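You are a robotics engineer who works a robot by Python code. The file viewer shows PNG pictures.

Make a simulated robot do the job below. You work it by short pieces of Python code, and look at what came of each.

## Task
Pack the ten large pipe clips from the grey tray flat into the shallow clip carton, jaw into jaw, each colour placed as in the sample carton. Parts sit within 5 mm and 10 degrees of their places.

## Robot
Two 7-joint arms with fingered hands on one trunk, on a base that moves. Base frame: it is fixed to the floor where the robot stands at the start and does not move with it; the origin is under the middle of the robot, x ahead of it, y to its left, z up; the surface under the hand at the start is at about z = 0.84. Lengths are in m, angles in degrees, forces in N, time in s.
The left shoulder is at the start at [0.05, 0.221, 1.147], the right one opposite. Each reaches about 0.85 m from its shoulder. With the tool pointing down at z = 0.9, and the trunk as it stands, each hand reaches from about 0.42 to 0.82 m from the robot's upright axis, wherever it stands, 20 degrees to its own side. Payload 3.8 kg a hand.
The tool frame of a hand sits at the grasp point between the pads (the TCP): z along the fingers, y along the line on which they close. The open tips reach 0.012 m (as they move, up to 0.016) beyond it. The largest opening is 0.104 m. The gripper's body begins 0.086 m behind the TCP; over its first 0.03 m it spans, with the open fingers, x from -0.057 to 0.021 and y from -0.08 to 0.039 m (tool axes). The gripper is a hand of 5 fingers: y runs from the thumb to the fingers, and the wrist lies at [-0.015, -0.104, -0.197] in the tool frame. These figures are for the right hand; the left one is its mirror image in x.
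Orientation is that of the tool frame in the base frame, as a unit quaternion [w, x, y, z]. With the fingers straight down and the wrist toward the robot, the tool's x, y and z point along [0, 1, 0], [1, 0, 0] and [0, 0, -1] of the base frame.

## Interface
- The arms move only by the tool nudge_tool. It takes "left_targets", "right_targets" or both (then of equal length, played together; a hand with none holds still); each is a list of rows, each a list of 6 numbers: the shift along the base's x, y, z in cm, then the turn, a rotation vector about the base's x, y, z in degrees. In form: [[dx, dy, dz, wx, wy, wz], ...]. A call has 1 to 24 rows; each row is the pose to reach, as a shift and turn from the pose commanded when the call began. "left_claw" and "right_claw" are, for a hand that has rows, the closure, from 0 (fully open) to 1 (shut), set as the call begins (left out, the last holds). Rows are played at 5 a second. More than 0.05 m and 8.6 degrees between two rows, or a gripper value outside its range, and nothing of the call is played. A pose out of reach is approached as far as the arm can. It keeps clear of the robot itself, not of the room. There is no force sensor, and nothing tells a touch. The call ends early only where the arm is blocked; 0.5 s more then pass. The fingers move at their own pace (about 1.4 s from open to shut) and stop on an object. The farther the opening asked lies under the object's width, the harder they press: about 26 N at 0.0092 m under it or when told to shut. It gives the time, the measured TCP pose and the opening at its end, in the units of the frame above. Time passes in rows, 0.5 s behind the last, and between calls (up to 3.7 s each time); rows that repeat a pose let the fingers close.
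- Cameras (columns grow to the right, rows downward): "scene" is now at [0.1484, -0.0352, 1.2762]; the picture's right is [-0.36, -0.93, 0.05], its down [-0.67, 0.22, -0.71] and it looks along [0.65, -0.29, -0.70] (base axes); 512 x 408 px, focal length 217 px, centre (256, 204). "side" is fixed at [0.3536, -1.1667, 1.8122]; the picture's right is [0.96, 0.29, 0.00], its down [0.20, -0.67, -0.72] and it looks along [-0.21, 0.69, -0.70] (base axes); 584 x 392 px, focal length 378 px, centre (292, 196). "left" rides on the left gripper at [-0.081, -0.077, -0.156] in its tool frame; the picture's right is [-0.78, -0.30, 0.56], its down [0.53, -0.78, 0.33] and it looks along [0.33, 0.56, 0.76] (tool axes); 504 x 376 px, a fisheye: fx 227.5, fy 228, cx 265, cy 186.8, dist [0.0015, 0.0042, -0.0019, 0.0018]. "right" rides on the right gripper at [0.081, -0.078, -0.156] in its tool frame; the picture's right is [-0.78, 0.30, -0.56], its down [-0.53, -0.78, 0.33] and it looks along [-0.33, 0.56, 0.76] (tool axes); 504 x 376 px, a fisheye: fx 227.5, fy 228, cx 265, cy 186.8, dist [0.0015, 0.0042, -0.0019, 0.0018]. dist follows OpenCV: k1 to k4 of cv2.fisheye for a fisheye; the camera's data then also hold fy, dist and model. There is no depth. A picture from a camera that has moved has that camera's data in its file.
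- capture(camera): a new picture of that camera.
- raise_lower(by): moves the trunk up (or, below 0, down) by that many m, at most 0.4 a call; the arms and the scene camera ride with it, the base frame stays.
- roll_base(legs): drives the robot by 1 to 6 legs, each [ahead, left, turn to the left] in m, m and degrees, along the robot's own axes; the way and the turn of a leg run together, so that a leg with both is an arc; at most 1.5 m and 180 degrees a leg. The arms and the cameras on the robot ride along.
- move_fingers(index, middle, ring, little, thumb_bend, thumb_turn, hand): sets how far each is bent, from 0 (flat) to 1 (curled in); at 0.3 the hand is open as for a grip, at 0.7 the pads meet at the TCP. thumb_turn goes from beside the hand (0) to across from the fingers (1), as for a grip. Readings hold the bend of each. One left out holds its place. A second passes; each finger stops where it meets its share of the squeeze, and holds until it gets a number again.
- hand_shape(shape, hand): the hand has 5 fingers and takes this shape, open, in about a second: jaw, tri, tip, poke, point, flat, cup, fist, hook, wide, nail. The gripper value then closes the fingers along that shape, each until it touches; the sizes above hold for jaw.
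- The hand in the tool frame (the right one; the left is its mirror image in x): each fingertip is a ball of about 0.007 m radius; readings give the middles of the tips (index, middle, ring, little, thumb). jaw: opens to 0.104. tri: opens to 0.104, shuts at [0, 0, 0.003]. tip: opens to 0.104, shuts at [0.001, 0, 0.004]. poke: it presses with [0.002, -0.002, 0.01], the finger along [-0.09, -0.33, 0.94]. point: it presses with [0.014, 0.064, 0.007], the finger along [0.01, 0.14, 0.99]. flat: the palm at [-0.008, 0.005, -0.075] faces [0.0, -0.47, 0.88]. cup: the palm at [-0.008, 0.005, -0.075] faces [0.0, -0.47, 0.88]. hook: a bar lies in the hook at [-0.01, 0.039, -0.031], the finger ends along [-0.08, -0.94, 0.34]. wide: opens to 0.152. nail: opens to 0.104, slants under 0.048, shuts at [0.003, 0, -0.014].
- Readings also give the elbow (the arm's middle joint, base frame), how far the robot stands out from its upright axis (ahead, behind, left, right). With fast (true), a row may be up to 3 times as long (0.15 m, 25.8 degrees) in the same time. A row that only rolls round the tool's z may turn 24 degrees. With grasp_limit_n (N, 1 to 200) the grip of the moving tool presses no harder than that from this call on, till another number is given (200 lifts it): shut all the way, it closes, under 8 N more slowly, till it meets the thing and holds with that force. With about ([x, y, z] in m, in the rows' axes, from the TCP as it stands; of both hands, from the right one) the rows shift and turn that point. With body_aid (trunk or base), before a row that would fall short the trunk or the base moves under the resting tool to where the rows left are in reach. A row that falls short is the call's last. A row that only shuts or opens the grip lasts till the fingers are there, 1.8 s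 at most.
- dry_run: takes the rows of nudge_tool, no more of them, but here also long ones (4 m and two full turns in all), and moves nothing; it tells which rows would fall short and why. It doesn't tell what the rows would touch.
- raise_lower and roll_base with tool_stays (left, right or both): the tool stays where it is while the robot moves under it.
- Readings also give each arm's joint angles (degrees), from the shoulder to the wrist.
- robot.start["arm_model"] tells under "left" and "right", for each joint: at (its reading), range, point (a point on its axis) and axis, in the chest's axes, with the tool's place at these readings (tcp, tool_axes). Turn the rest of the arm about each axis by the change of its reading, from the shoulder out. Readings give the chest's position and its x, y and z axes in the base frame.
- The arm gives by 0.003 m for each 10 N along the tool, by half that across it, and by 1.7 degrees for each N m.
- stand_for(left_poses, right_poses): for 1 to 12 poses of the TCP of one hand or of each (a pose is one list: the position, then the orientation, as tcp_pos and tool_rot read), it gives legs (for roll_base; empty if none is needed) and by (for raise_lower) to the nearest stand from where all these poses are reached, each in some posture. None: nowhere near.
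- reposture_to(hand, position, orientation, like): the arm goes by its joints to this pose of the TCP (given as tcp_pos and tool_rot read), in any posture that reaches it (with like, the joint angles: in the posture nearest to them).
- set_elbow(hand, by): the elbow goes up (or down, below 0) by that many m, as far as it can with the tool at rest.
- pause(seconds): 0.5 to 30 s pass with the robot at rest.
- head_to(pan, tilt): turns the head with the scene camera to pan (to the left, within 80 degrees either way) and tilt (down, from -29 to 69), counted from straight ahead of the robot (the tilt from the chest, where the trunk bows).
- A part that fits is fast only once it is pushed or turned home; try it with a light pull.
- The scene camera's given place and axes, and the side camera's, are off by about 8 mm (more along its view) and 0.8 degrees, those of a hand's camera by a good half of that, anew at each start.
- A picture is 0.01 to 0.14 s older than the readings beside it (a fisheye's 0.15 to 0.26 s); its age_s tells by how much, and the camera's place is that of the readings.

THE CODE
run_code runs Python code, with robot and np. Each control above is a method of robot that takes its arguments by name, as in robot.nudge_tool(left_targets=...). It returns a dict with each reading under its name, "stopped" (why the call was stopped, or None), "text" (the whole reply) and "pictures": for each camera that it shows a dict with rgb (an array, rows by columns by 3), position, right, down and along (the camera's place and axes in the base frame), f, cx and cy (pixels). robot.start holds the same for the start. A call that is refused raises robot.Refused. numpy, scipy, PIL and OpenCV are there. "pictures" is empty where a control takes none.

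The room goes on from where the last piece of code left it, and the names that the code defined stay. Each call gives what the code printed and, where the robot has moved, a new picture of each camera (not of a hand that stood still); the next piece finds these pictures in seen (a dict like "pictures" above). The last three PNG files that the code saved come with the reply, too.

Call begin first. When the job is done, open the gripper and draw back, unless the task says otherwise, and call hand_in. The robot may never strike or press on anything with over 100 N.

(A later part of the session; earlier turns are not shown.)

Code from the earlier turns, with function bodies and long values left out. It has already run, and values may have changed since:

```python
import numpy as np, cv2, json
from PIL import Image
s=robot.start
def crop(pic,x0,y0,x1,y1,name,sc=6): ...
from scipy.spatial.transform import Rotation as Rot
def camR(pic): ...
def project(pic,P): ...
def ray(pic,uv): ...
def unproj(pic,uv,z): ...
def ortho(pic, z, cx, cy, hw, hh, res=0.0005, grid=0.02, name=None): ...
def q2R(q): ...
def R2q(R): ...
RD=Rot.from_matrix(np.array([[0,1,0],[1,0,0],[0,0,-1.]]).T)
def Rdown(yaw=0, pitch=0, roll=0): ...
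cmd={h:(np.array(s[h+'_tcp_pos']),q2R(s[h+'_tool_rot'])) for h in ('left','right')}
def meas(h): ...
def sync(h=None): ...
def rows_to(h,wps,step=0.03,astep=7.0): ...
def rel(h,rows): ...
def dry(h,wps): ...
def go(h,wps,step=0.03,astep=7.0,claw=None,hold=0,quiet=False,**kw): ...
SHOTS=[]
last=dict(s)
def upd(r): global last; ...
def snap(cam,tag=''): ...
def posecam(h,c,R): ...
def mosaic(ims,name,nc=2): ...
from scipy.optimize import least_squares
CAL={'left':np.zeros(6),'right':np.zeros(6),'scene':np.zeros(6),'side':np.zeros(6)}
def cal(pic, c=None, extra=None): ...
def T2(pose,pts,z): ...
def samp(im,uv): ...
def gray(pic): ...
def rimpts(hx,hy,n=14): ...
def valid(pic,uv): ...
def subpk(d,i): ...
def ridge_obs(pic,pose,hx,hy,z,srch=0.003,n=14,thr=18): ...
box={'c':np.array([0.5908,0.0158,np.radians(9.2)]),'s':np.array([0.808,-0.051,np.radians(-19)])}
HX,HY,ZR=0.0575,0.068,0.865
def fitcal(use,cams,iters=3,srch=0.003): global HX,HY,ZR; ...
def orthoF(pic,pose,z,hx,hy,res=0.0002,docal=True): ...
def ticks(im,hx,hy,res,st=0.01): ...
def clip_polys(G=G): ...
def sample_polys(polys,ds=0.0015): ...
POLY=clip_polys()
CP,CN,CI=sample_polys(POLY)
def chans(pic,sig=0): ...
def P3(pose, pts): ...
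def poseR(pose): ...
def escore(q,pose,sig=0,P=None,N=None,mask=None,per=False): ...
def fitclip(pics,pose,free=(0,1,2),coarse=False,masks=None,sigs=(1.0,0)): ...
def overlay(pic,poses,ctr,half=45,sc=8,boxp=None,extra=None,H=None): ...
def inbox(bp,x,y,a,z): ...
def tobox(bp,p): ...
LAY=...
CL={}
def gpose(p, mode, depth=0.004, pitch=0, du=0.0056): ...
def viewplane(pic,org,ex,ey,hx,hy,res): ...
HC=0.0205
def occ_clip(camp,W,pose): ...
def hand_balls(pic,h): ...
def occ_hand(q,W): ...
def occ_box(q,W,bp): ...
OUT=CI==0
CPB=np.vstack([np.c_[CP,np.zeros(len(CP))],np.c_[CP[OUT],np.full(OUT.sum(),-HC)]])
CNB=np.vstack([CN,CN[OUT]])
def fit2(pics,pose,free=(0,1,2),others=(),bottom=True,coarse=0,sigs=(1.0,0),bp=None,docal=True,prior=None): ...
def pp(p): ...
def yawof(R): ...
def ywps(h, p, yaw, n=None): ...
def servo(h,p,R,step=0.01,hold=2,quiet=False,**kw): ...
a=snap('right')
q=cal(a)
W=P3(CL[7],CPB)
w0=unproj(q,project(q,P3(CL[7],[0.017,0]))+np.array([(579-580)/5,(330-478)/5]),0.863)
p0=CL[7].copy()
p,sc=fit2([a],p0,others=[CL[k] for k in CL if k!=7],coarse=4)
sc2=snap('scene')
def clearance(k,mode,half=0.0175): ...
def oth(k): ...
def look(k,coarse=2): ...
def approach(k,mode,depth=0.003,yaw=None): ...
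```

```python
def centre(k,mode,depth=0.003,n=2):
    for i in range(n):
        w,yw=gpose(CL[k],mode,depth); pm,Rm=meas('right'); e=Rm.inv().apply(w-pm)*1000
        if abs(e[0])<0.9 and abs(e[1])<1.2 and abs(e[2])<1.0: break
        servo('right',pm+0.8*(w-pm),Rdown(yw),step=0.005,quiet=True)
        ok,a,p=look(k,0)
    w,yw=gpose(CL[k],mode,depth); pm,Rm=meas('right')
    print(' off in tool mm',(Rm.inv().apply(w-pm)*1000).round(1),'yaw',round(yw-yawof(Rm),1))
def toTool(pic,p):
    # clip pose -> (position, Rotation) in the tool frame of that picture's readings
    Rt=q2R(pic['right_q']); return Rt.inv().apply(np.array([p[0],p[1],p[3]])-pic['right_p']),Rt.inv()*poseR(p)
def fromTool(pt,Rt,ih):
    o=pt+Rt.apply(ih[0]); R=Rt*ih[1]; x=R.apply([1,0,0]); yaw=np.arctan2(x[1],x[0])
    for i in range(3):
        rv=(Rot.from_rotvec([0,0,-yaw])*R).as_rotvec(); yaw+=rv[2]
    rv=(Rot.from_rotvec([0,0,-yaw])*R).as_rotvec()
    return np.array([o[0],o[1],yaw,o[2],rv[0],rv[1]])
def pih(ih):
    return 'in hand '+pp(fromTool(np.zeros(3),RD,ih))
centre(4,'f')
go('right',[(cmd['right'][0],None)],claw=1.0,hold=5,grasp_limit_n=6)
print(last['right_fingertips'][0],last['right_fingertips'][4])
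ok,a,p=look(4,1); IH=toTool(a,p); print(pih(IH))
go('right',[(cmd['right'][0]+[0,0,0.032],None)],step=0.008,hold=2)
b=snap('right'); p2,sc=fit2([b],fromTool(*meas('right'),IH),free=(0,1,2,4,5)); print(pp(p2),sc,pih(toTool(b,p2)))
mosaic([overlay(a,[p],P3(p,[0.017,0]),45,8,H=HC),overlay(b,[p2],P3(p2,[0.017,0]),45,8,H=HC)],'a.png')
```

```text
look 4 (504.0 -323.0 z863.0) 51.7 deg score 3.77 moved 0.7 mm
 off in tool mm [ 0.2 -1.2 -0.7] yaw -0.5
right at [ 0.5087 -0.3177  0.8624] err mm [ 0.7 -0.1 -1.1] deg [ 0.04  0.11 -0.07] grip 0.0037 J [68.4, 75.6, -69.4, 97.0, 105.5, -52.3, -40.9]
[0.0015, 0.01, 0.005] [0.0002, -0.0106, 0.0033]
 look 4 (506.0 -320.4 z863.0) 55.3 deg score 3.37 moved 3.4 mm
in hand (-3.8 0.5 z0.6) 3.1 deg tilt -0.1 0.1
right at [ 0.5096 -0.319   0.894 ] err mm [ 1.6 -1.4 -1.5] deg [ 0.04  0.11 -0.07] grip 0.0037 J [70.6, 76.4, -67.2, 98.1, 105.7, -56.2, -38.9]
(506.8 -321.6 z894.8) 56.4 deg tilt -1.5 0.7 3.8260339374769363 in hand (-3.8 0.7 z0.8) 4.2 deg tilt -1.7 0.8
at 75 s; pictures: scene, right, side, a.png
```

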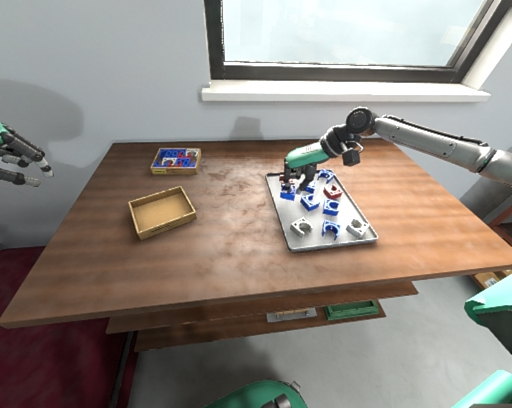

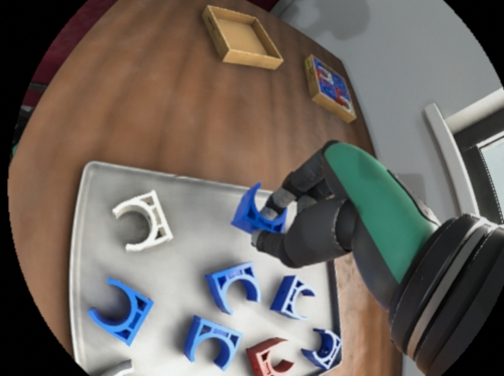

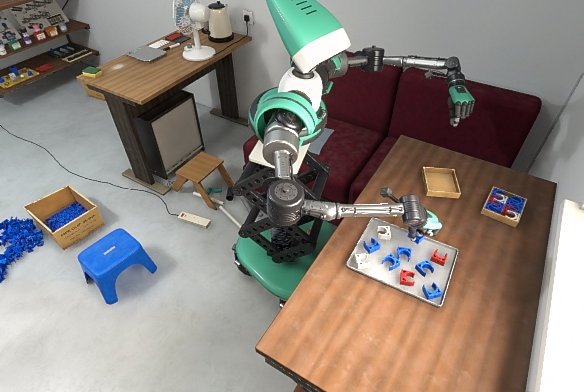

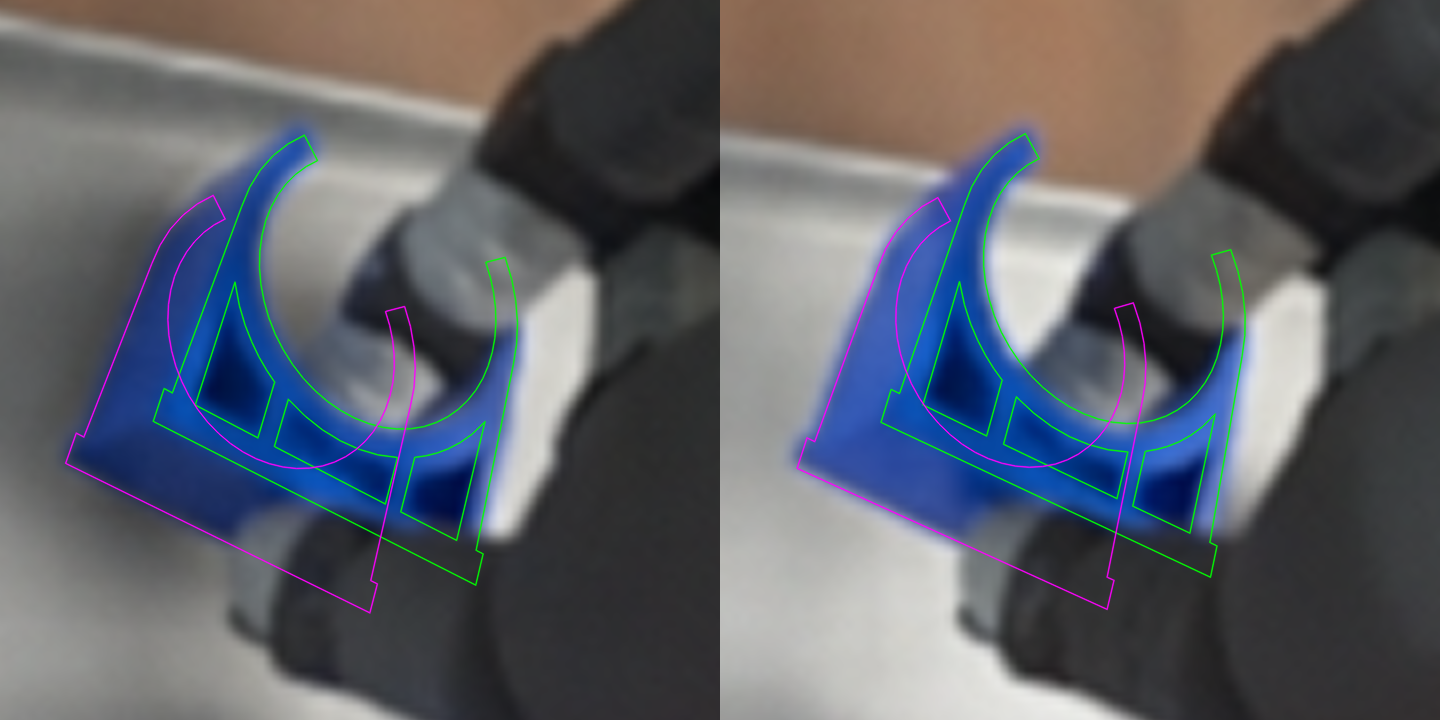

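```python
IH=toTool(b,p2)
def body(h,p,R):
    sx=1 if h=='right' else -1; B=[]
    def seg(a,b_,r): 
        for f in np.linspace(0,1,5): B.append(np.r_[p+R.apply((np.array(a)+(np.array(b_)-np.array(a))*f)*[sx,1,1]),r])
    seg([0,0.015,0.003],[0.005,0.03,-0.035],0.012); seg([0,-0.015,0.003],[0,-0.035,-0.08],0.015)
    seg([0.005,0.028,-0.035],[0.008,0.028,-0.08],0.015); seg([-0.045,0.02,-0.04],[-0.01,0.025,-0.04],0.015)
    seg([-0.018,0.0,-0.08],[-0.015,-0.06,-0.15],0.045); seg([-0.015,-0.06,-0.15],[-0.015,-0.104,-0.197],0.045)
    seg([-0.015,-0.104,-0.197],[0.081,-0.078,-0.16],0.02)
    return np.array(B)
def gap(pl,Rl,pr,Rr):
    A=body('left',pl,Rl);B=body('right',pr,Rr)
    return (np.linalg.norm(A[:,None,:3]-B[None,:,:3],axis=-1)-A[:,None,3]-B[None,:,3]).min()
def toolFor(target,ih):
    R=poseR(target)*ih[1].inv(); return np.array([target[0],target[1],target[3]])-R.apply(ih[0]),R
def slot(x,y,a_,z): return inbox(box['c'],x/1000,y/1000,np.radians(a_),z)
RO=Rdown(-62,10,8)
def obspose(t): 
    c=np.array([0.595,t[1]+0.15,1.055]); return posecam('left',c,RO),RO
for x,y,a_,c in LAY:
    t=slot(x,y,a_,0.89); pr=P3(t,[0.005,0]); print((x,y),round(gap(*obspose(t),pr,Rdown(9.3)),3),round(gap(*obspose(t),pr+[0,0,0.04],Rdown(9.3)),3),obspose(t)[0].round(3))
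t=slot(-52,41.5,0,0.897); pt,Rt=toolFor(t,IH)
print(dry('right',[(pt+[0,0,0.03],Rt),(pt,Rt)])[:200]); print(dry('left',[obspose(t)])[:200])
```

```text
(54, 43) 0.059 0.064 [0.732 0.178 0.927]
(54, 0) 0.056 0.061 [0.732 0.135 0.927]
(54, -43) 0.053 0.058 [0.732 0.093 0.927]
(0.5, 21.5) 0.083 0.087 [0.732 0.148 0.927]
(0.5, -21.5) 0.078 0.082 [0.732 0.105 0.927]
(-0.5, 21.5) 0.092 0.096 [0.732 0.148 0.927]
(-0.5, -21.5) 0.087 0.091 [0.732 0.105 0.927]
(-54, 43) 0.13 0.115 [0.732 0.16  0.927]
(-54, 0) 0.124 0.113 [0.732 0.118 0.927]
(-54, -43) 0.118 0.112 [0.732 0.075 0.927]
every row is in reach
right fingertips at the last pose, as now bent (base frame): [[0.548, 0.052, 0.891], [0.536, 0.039, 0.954], [0.534, 0.022, 0.96], [0.535, 0.01, 0.966], [0.527, 0.048, 0.893]]
every row is in reach
left fingertips at the last pose, as now bent (base frame): [[0.738, 0.148, 0.926], [0.728, 0.171, 0.975], [0.739, 0.182, 0.985], [0.747, 0.189, 0.992], [0.727, 0.17, 0.923]]
at 75 s; pictures: scene, side
```

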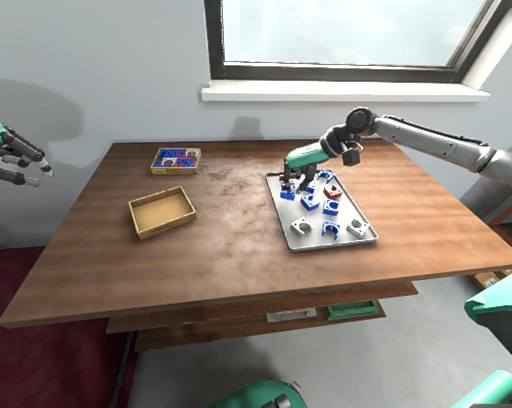

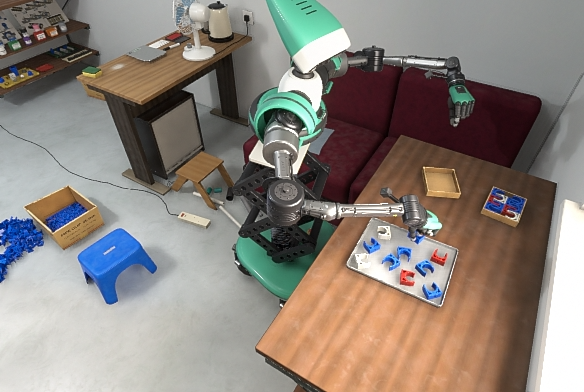

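```python
PLACED={}
def reg(pic,held=None,srch=0.004,verbose=True):
    # returns the picture's camera, shifted so that the carton lies at box['c']
    bp=box['c'].copy(); q0=cal(pic); chans(pic,0); chans(pic,1.0); gray(pic); q0=cal(pic); z=ZR
    for it in range(3):
        ob=ridge_obs(pic,bp,HX,HY,z,srch if it==0 else 0.0012,n=22,thr=14)
        uv=np.array([o[0] for o in ob]); nn=np.array([o[1] for o in ob]); wd=np.array([o[2] for o in ob])
        W=unproj(q0,uv,z); m=(wd>0.0022)&(wd<0.0045)
        for d in ([0,0,0],[0.003,0,0],[-0.003,0,0],[0,0.003,0],[0,-0.003,0]):
            m&=~occ_hand(q0,W+d)
            if held is not None: m&=~occ_clip(q0['position'],W+d,held)
        uv,nn=uv[m],nn[m]
        def res(x):
            W=unproj(q0,uv,x[3]); c,s_=np.cos(x[2]),np.sin(x[2]); d=W[:,:2]-x[:2]
            L=np.c_[c*d[:,0]+s_*d[:,1],-s_*d[:,0]+c*d[:,1]]
            return np.r_[((L*nn).sum(1)-np.abs(nn)@[HX,HY])/0.0002,(x[3]-ZR)/0.0008,(x[:2]-box['c'][:2])/0.01]
        so=least_squares(res,np.r_[bp,z],loss='cauchy',x_scale=0.001); bp,z=so.x[:3],so.x[3]
    Rz=Rot.from_rotvec([0,0,box['c'][2]-bp[2]]); o0=np.r_[bp[:2],z]; o1=np.r_[box['c'][:2],ZR]
    q=dict(q0); q['position']=o1+Rz.apply(q0['position']-o0)
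    for k in('right','down','along'): q[k]=Rz.apply(q0[k])
    for h in('left','right'):
        q[h+'_p']=o1+Rz.apply(pic[h+'_p']-o0); q[h+'_q']=np.array(R2q(Rz*q2R(pic[h+'_q'])))
    q['cam']='none'; q['bp']=np.r_[bp,z]
    if verbose: print(' reg',pic['cam'],'n',len(uv),'med %.2f'%(np.median(np.abs(so.fun))*0.2),'shift mm',((o0-o1)*1000).round(1),'deg %.2f'%np.degrees(bp[2]-box['c'][2]))
    return q
CAL['none']=np.zeros(6)
def pb(p): return str(tobox(box['c'],p).round(1))
def measure(held=True,refit=(),show=True,half=80,sc=5,tilt=True):
    global IH,HP,QS
    pics=[snap('right'),snap('left')]
    hp=fromTool(*meas('right'),IH) if held else None
    QS=[reg(p,hp) for p in pics]; bp=box['c']
    if held: hp=fromTool(QS[0]['right_p'],q2R(QS[0]['right_q']),IH)
    for k in refit:
        o=[PLACED[j] for j in PLACED if j!=k]+([hp] if held else [])
        p,s_=fit2(QS,PLACED[k],others=o,bottom=False,bp=bp)
        print(' placed',k,pb(p),'score %.2f'%s_,'moved %.1f'%(1000*np.linalg.norm(P3(p,[0.017,0])-P3(PLACED[k],[0.017,0])))); PLACED[k]=p
    if held:
        o=list(PLACED.values())
        HP,s_=fit2(QS,hp,free=(0,1,2,3,4,5) if tilt else (0,1,2,3),others=o,bp=bp)
        print(' held: from hand',pb(hp),'seen',pb(HP),'score %.2f'%s_)
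        IH=toTool(QS[0],HP); print(' ',pih(IH))
    if show:
        ps=list(PLACED.values())+([HP] if held else []); ims=[]
        ctr=P3(HP,[0.017,0])*0.6+0.4*np.r_[bp[:2],ZR] if held else np.r_[bp[:2],ZR]
        for q in QS:
            im=overlay(q,list(PLACED.values()),ctr,half,sc,bp,extra=[P3(HP,po) for po in POLY]+[P3(HP,np.c_[POLY[0],np.full(len(POLY[0]),-HC)])] if held else None); ims.append(im)
        mosaic(ims,'a.png')
p0=cmd['right'][0]
go('right',[(p0+[0,0,0.035],None),(pt+[0,0,0.03],Rt)],step=0.025,astep=5,quiet=True)
go('right',[(pt,Rt)],step=0.01,hold=2)
go('left',[obspose(t)],hold=3)
measure()
```

```text
right at [0.5386 0.0496 0.8958] err mm [ 1.6 -0.1 -0.4] deg [0.09 0.15 0.13] grip 0.0038 J [82.1, 19.5, -81.6, 97.0, 40.4, -80.6, 72.5]
left at [0.7331 0.1599 0.9261] err mm [ 0.8  0.9 -1.2] deg [ 0.07 -0.04  0.08] grip 0.0108 J [88.7, 22.5, -72.3, 34.6, 109.7, -57.6, -64.1]
 reg right n 23 med 0.05 shift mm [ 0.3 -0.6  0. ] deg 0.05
 reg left n 58 med 0.04 shift mm [1.9 0.7 0. ] deg 0.05
 held: from hand [-50.5  42.8   0.2 895.8   0.    0.1] seen [-51.8  43.8  -3.8 897.1   1.1   0.9] score 4.53
  in hand (-5.0 1.6 z2.1) 0.2 deg tilt -0.7 1.4
at 82 s; pictures: scene, right, left, side, a.png
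```

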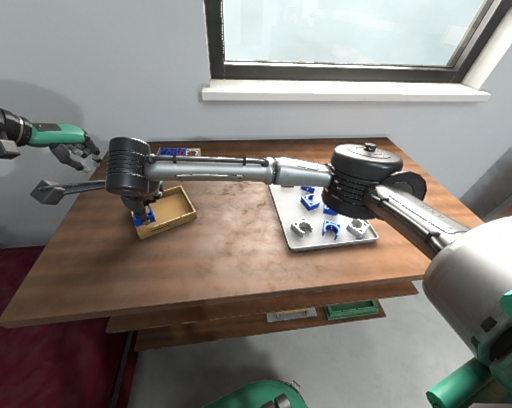

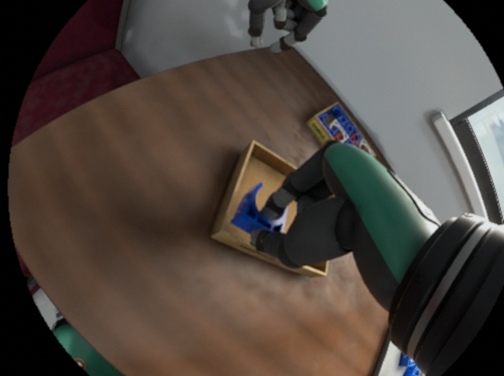

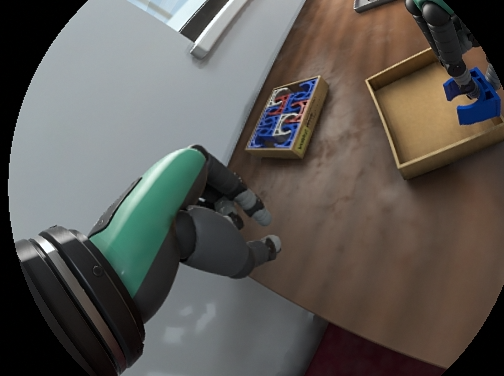

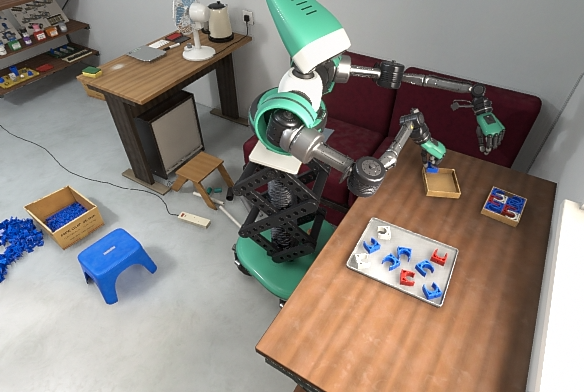

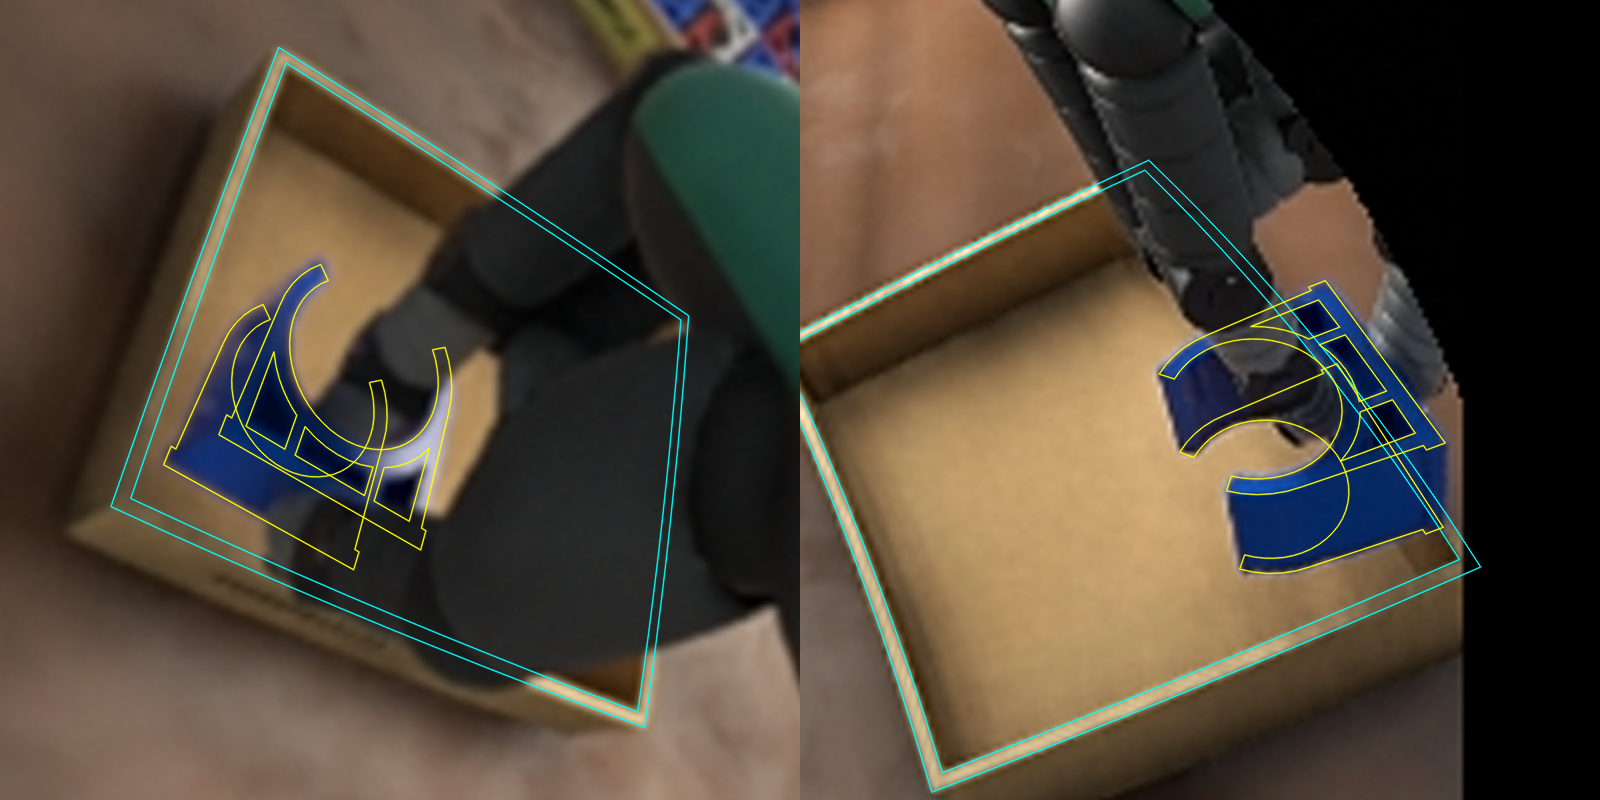

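```python
def obspose(t,mode='f'):
    c0=P3(t,[0.017,0]); pr=P3(t,[0.005,0]); pr[2]=0.885
    for yaw in (-85,-80,-75,-70,-65,-60):
        R=Rdown(yaw,10,3); c=np.array([min(c0[0]+0.02,0.61),c0[1]+0.145,1.05]); p=posecam('left',c,R)
        if gap(p,R,pr,Rdown(9.3))>0.04: break
    return p,R
for x,y,a_,c in LAY:
    tt=slot(x,y,a_,0.89); p,R=obspose(tt); print((x,y),p.round(3),round(yawof(R)),round(gap(p,R,P3(tt,[0.005,0]),Rdown(9.3)),3))
old=SHOTS[-2]
go('left',[obspose(t)],hold=3)
measure()
for nm,pic in (('lift',b),('prev',old),('now',SHOTS[-2])):
    p_,s_=fit2([pic],fromTool(pic['right_p'],q2R(pic['right_q']),IH),free=(0,1,2,4,5)); print(nm,pih(toTool(pic,p_)),s_)
mosaic([cv2.resize(x['rgb'][170:260,215:305],None,fx=6,fy=6,interpolation=cv2.INTER_CUBIC) for x in (b,old,SHOTS[-2])],'b.png',3)
print(last['right_fingertips'][0],last['right_fingertips'][4])
```

```text
(54, 43) [0.729 0.145 0.914] -70 0.051
(54, 0) [0.729 0.103 0.914] -70 0.045
(54, -43) [0.729 0.061 0.914] -70 0.04
(0.5, 21.5) [0.708 0.093 0.914] -85 0.053
(0.5, -21.5) [0.708 0.05  0.914] -85 0.047
(-0.5, 21.5) [0.688 0.087 0.914] -85 0.044
(-0.5, -21.5) [0.695 0.044 0.914] -85 0.044
(-54, 43) [0.665 0.105 0.914] -85 0.068
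(-54, 0) [0.672 0.062 0.914] -85 0.068
(-54, -43) [0.679 0.02  0.914] -85 0.068
left at [0.6664 0.1058 0.9142] err mm [-1.2  2.   0.1] deg [-0.01 -0.    0.15] grip 0.0108 J [86.8, 18.1, -68.4, 32.6, 114.1, -75.2, -79.2]
 reg right n 23 med 0.03 shift mm [ 0.4 -1.   0. ] deg 0.06
 reg left n 57 med 0.05 shift mm [ 0.9 -2.1 -1.2] deg 0.13
 held: from hand [-51.7  43.8  -3.8 897.1   1.1   0.9] seen [-51.6  43.7  -4.  897.3   0.8   1.2] score 4.13
  in hand (-4.9 1.6 z2.3) 0.1 deg tilt -1.0 1.7
lift in hand (-4.5 1.3 z2.0) 3.8 deg tilt -1.4 0.8 3.850584742486461
prev in hand (-4.7 1.6 z2.4) 0.0 deg tilt -1.3 2.3 3.6779575718809348
now in hand (-4.8 1.7 z2.5) -0.1 deg tilt -1.3 2.4 3.690753708365455
[0.0024, 0.0098, 0.0052] [0.0007, -0.0114, 0.0034]
at 84 s; pictures: scene, left, side, a.png, b.png
```

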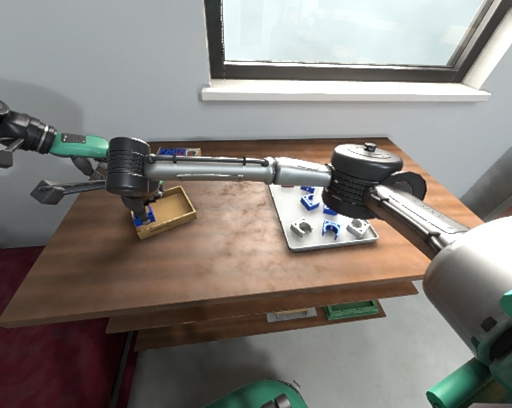

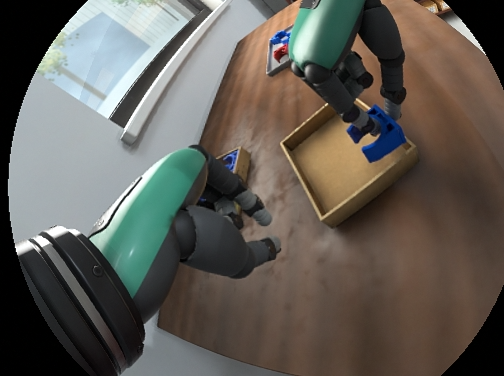

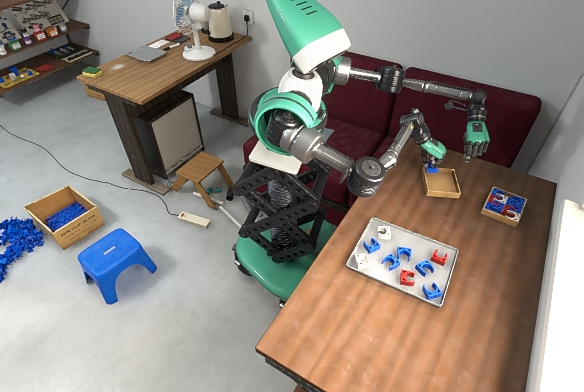

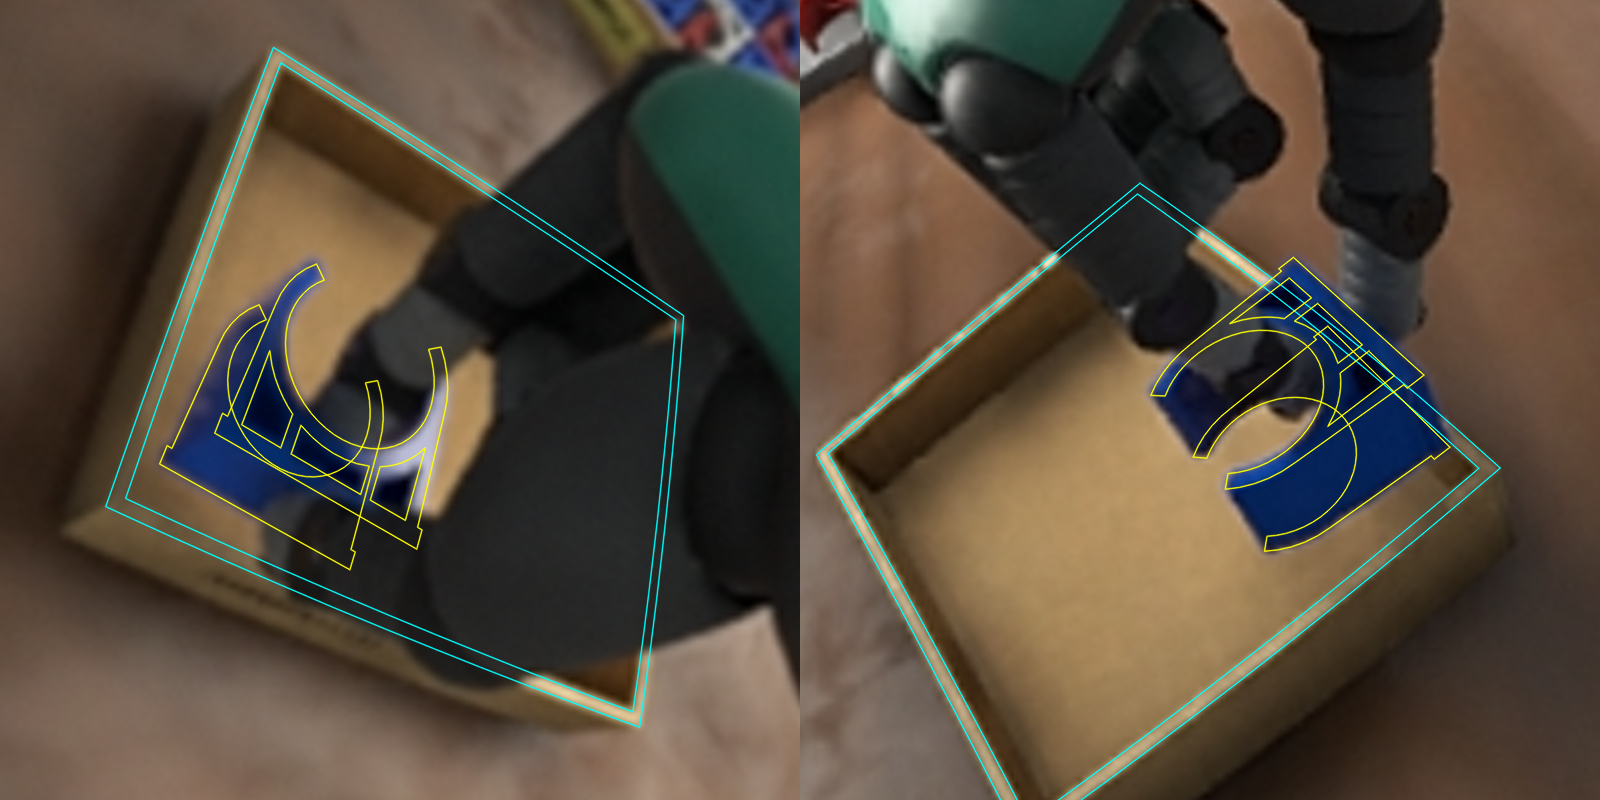

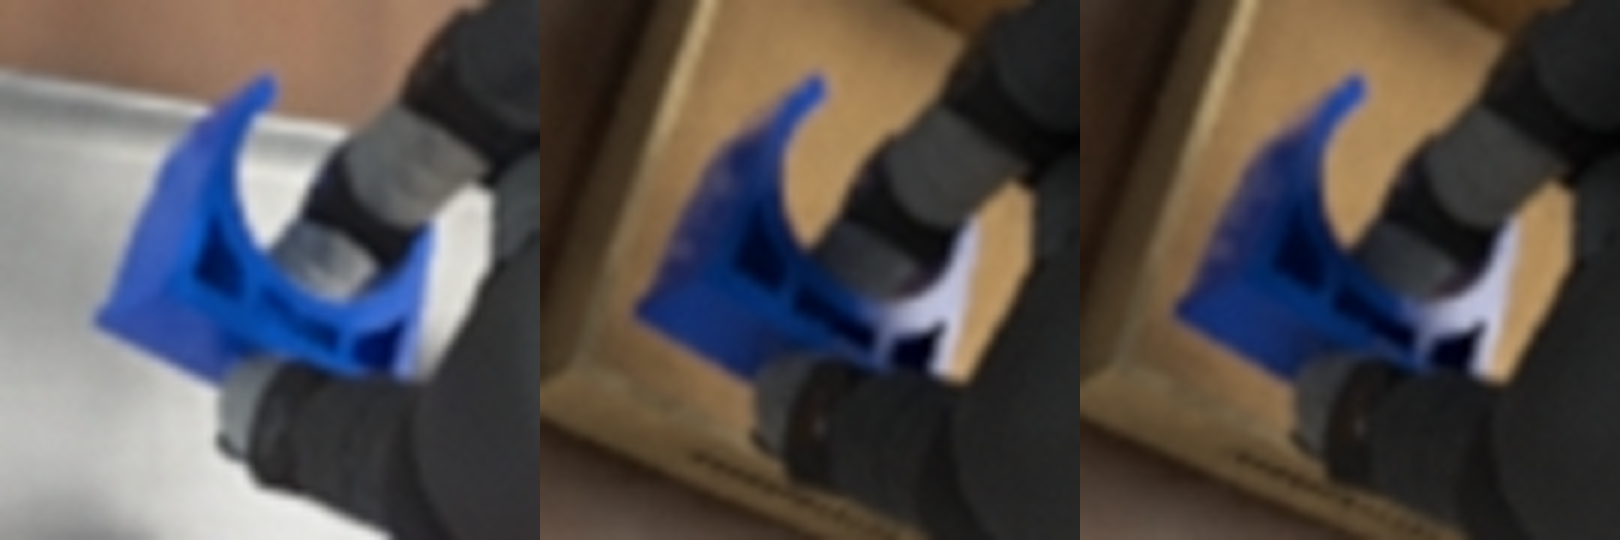

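```python
def moveclip(x,y,a_,z,step=0.005,hold=3,gain=1.0,level=True):
    # move the held clip from where it was seen (HP) to a pose in the carton's frame
    t=np.r_[slot(x,y,a_,z),0,0]
    if not level: t[4:]=HP[4:]
    p1,R1=toolFor(t,IH); p0,R0=toolFor(HP,IH); pc,Rc=cmd['right']
    dR=Rot.from_rotvec((R1*R0.inv()).as_rotvec()*gain); d=(p1-p0)*gain
    Rb=Rot.from_rotvec([0,0,QS[0]['bp'][2]-box['c'][2]]); d=Rb.apply(d)
    print('move mm',(d*1000).round(1),'deg',np.degrees(dR.as_rotvec()).round(1))
    return go('right',[(pc+d,dR*Rc)],step=step,astep=3,hold=hold,quiet=True)
moveclip(-52.5,42,0,0.892); measure(show=False)
moveclip(-52.8,42.3,0,0.881); measure()
```

```text
move mm [-0.5 -1.5 -5.1] deg [-0.7 -1.3  4. ]
 reg right n 22 med 0.04 shift mm [2.2 0.2 0. ] deg -0.11
 reg left n 55 med 0.04 shift mm [ 0.9 -0.9 -0.7] deg 0.08
 held: from hand [-56.   41.2   0.1 892.9  -0.1  -0.3] seen [-53.   41.6   0.7 891.4  -0.7  -0.9] score 4.16
  in hand (-1.9 1.9 z0.6) 0.7 deg tilt -1.6 1.1
move mm [  0.    0.7 -10.4] deg [ 0.5  1.  -0.7]
 reg right n 26 med 0.04 shift mm [ 0.8 -0.5  0. ] deg 0.07
 reg left n 58 med 0.04 shift mm [ 0.9 -1.  -0.8] deg 0.08
 held: from hand [-51.1  41.3  -0.1 881.3  -0.1   0.4] seen [-52.8  42.8  -0.2 882.    0.4   0.7] score 3.93
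  in hand (-3.6 3.4 z1.3) 0.6 deg tilt -1.0 1.4
at 86 s; pictures: scene, right, side, a.png
```

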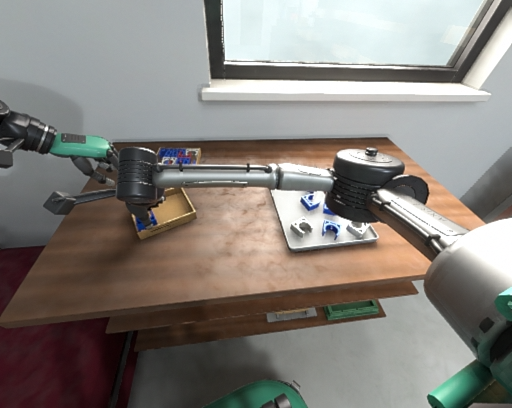

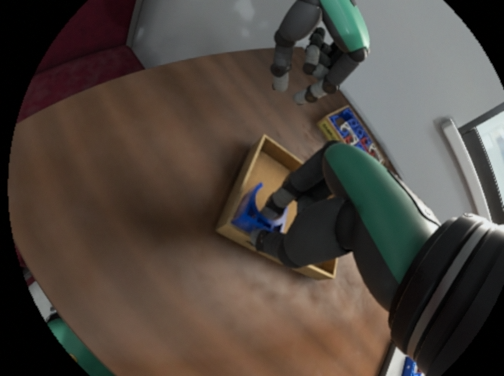

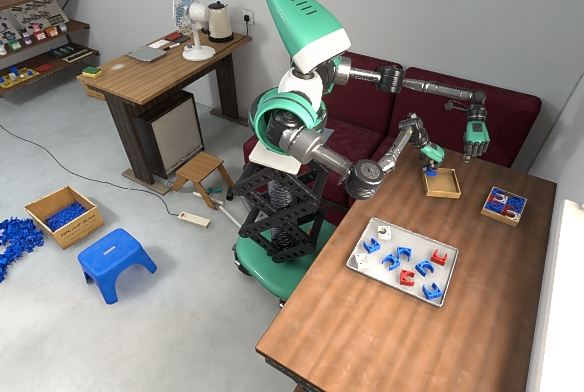

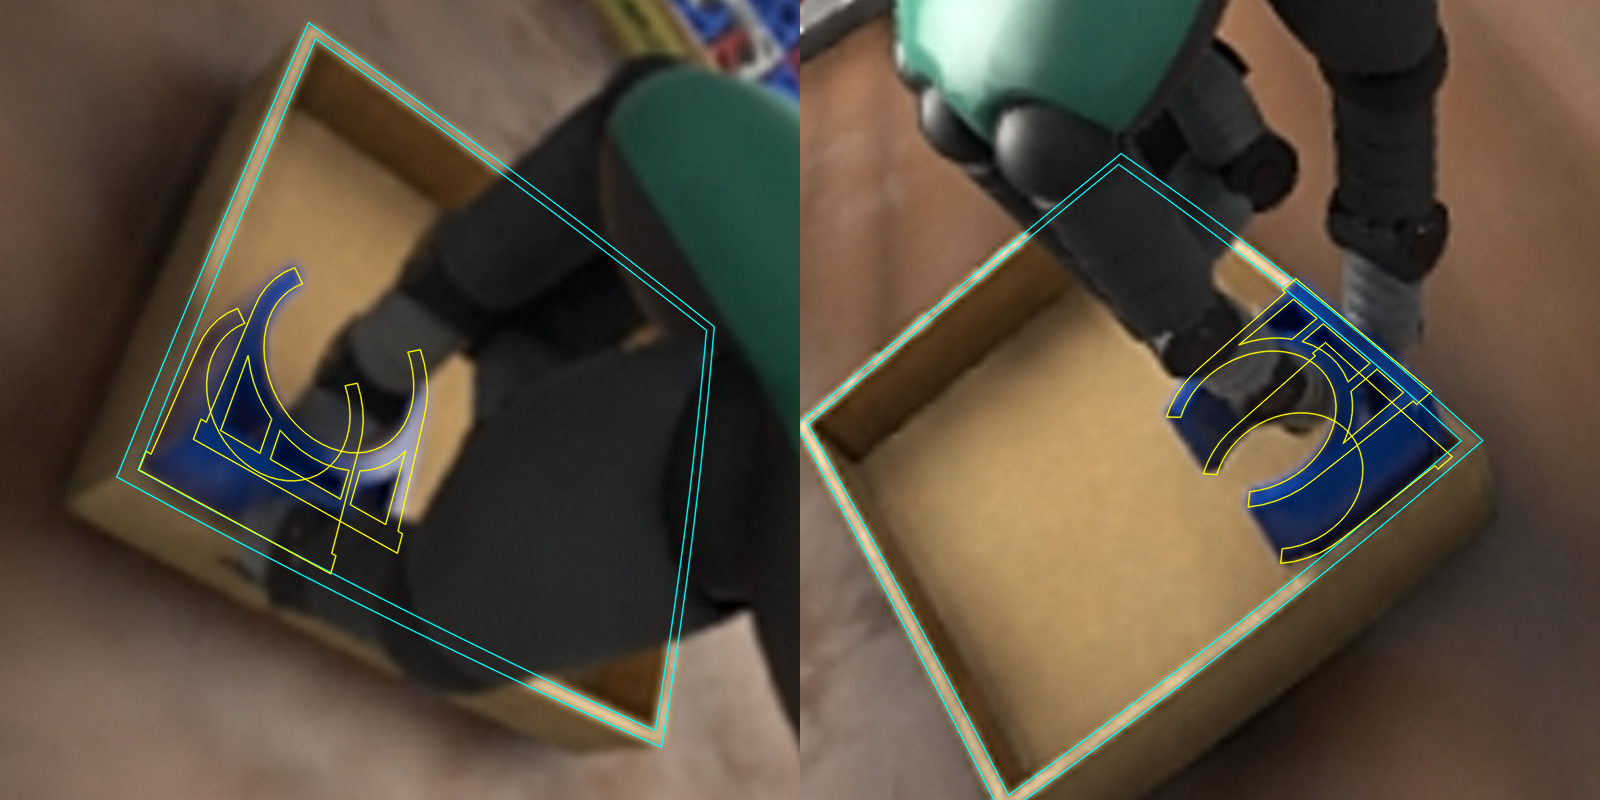

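```python
MOUNT={}
for h in('left','right'):
    ps=[];Rs=[]
    for pic in SHOTS:
        if pic['cam']==h:
            Rt=q2R(pic[h+'_q']); ps.append(Rt.inv().apply(pic['position']-pic[h+'_p'])); Rs.append((Rt.inv()*Rot.from_matrix(camR(pic).T)).as_quat())
    ps=np.array(ps); Rm=Rot.from_quat(Rs).mean(); print(h,len(ps),(ps.mean(0)*1000).round(1),(ps.std(0)*1000).round(2),np.degrees((Rot.from_quat(Rs)*Rm.inv()).as_rotvec().std(0)).round(2))
    Rt=q2R(s[h+'_tool_rot']); print((Rt.inv().apply(s['pictures'][h]['position']-np.array(s[h+'_tcp_pos']))*1000).round(1))
    MOUNT[h]=(Rt.inv().apply(s['pictures'][h]['position']-np.array(s[h+'_tcp_pos'])),Rm)
_snap0=snap
def snap(cam,tag=''):
    global last
    pic=_snap0(cam,tag)
    if cam in MOUNT:
        h=cam; Rc=Rot.from_matrix(camR(pic).T); Rt=Rc*MOUNT[h][1].inv(); p2=pic['position']-Rt.apply(MOUNT[h][0])
        p1=pic[h+'_p']; pc=cmd[h][0]; pm=(p1+p2)/2
        pf=pm*0.6+pc*0.4 if np.linalg.norm(pm-pc)<0.0035 else pm
        Rt=Rot.from_quat([Rt.as_quat(),q2R(pic[h+'_q']).as_quat()]).mean()
        pic['raw']=(p1,p2,pc)
        pic[h+'_p']=pf; pic[h+'_q']=np.array(R2q(Rt)); pic['position']=pf+Rt.apply(MOUNT[h][0])
        pic['right'],pic['down'],pic['along']=(Rt*MOUNT[h][1]).as_matrix().T
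        last=dict(last); last[h+'_tcp_pos']=pf.round(5); last[h+'_tool_rot']=R2q(Rt)
    return pic
moveclip(-54.1,43.6,0,0.8797); measure()
print(QS[0]['right_p'],SHOTS[-2]['raw'])
```

```text
left 16 [ -81.1  -77.6 -155.5] [0.84 1.02 0.79] [0.07 0.07 0.08]
[ -81.4  -78.6 -155.1]
right 18 [  81.3  -77.4 -154.8] [0.64 0.72 0.81] [0.1  0.08 0.08]
[  81.2  -75.9 -153.8]
move mm [-1.4  0.5 -2.3] deg [-0.3 -0.7  0.2]
 reg right n 23 med 0.04 shift mm [ 0.5 -0.5  0. ] deg -0.00
 reg left n 55 med 0.04 shift mm [ 0.2 -0.8 -1.3] deg 0.05
 held: from hand [-53.9  44.4  -0.2 879.3   0.   -0. ] seen [-53.3  43.1  -0.2 878.7  -0.    0. ] score 3.88
  in hand (-3.0 2.2 z0.8) 0.6 deg tilt -1.1 1.4
[0.53498325 0.04974155 0.87800313] (array([0.5368, 0.049 , 0.8774]), array([0.534553  , 0.04919095, 0.87816376]), array([0.53514308, 0.04944203, 0.87836958]))
at 87 s; pictures: scene, right, side, a.png
```

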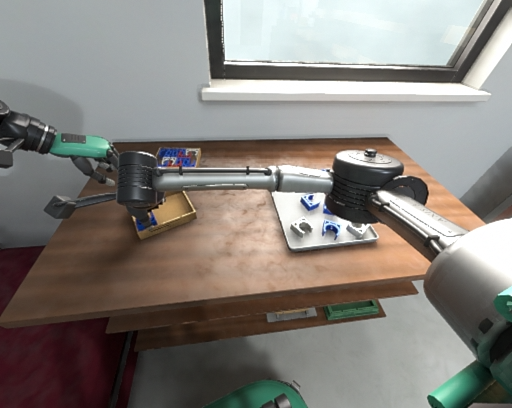

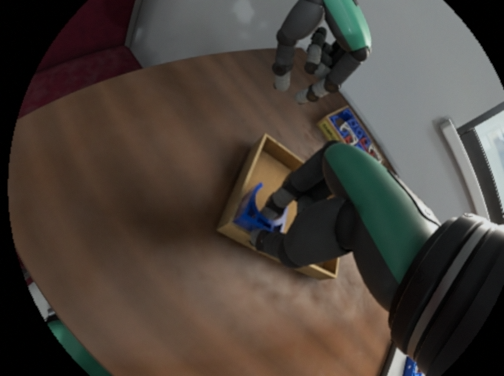

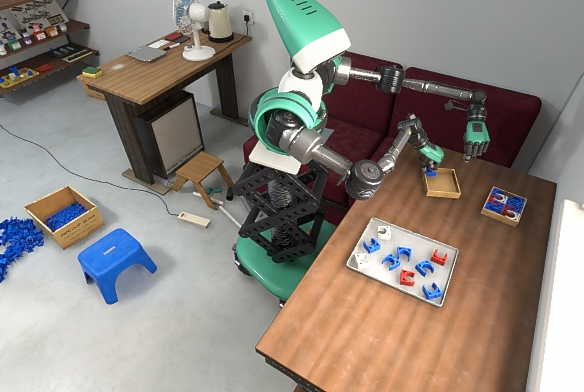

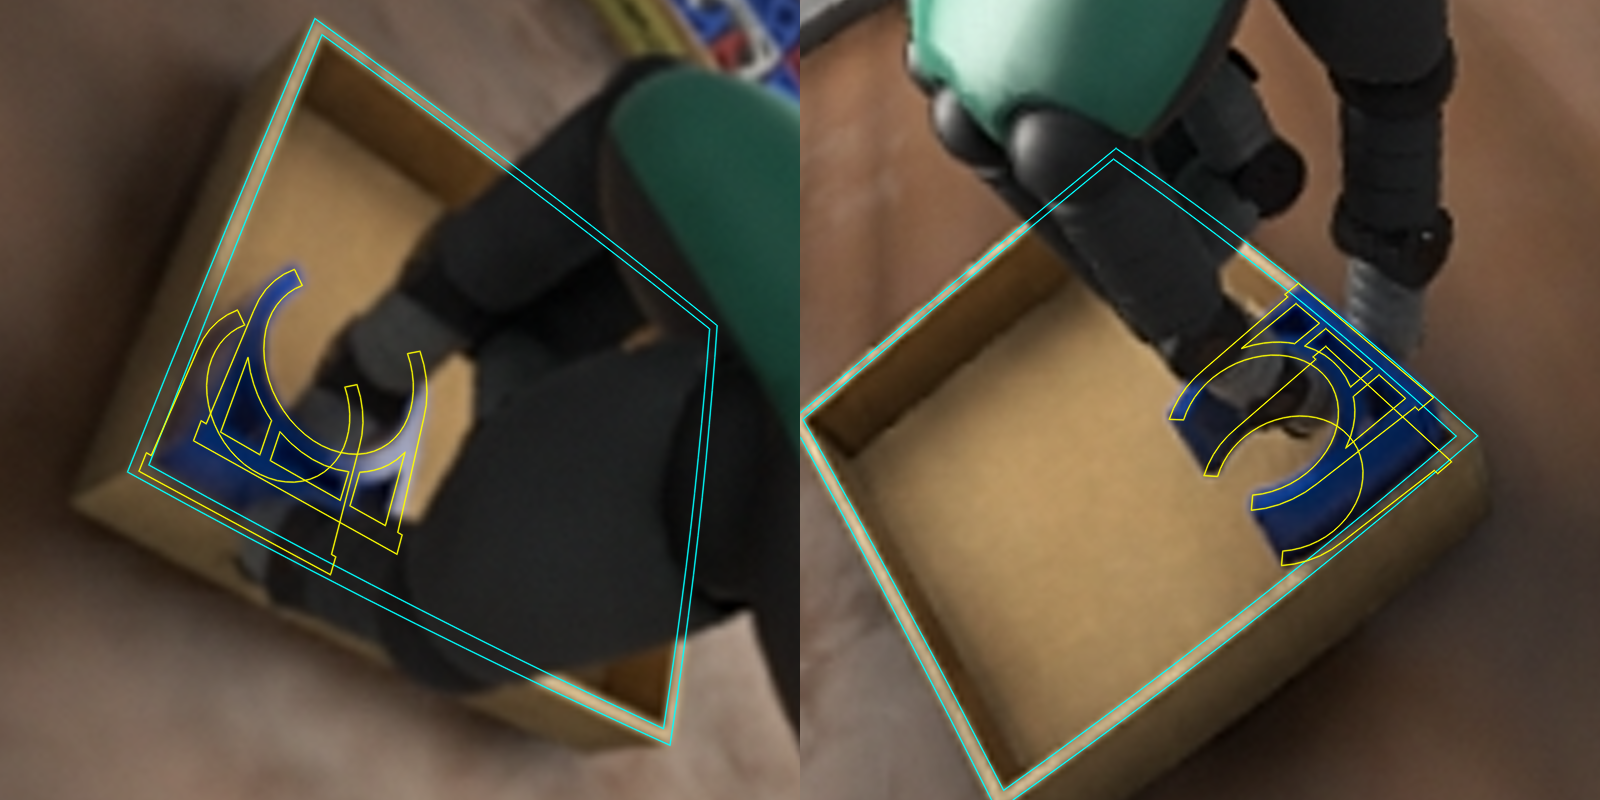

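```python
MOUNT['left']=(np.array([-0.0812,-0.0775,-0.1555]),MOUNT['left'][1]); MOUNT['right']=(np.array([0.0812,-0.0775,-0.1555]),MOUNT['right'][1])
moveclip(-54.1,43.6,0,0.8785); measure(show=False)
def release(k,claw=0.84,up=0.04):
    go('right',[(cmd['right'][0],None)],claw=claw,hold=4)
    go('right',[(cmd['right'][0]+[0,0,0.012],None)],step=0.006,quiet=True)
    go('right',[(cmd['right'][0]+[0,-0.03,up],None)],step=0.015,hold=2,quiet=True)
    PLACED[k]=np.r_[HP[:3],0.8645]
    CL.pop(k,None)
    measure(held=False,refit=list(PLACED),half=75,sc=5)
release(4)
```

```text
move mm [-0.8  0.4 -0.2] deg [ 0.  -0.   0.2]
 reg right n 22 med 0.02 shift mm [ 1.  -0.4  0. ] deg 0.15
 reg left n 54 med 0.06 shift mm [-0.4 -1.6 -0.9] deg 0.22
 held: from hand [-53.5  43.9  -0.3 877.8   0.    0. ] seen [-54.1  43.    0.2 877.7  -0.2  -0.3] score 3.83
  in hand (-3.6 1.2 z0.7) 1.1 deg tilt -1.3 1.1
right at [0.5368 0.0495 0.8772] err mm [ 2.5 -0.3 -0.9] deg [-0.2   0.27 -0.26] grip 0.0149 J [80.5, 20.7, -82.9, 98.0, 38.1, -77.6, 70.7]
 reg right n 49 med 0.05 shift mm [-0.5  0.4  1.2] deg 0.19
 reg left n 83 med 0.06 shift mm [ 0.1 -2.  -0.7] deg 0.33
 placed 4 [-54.2  43.4  -0.1 864.5] score 4.76 moved 0.4
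at 92 s; pictures: scene, right, side, a.png
```

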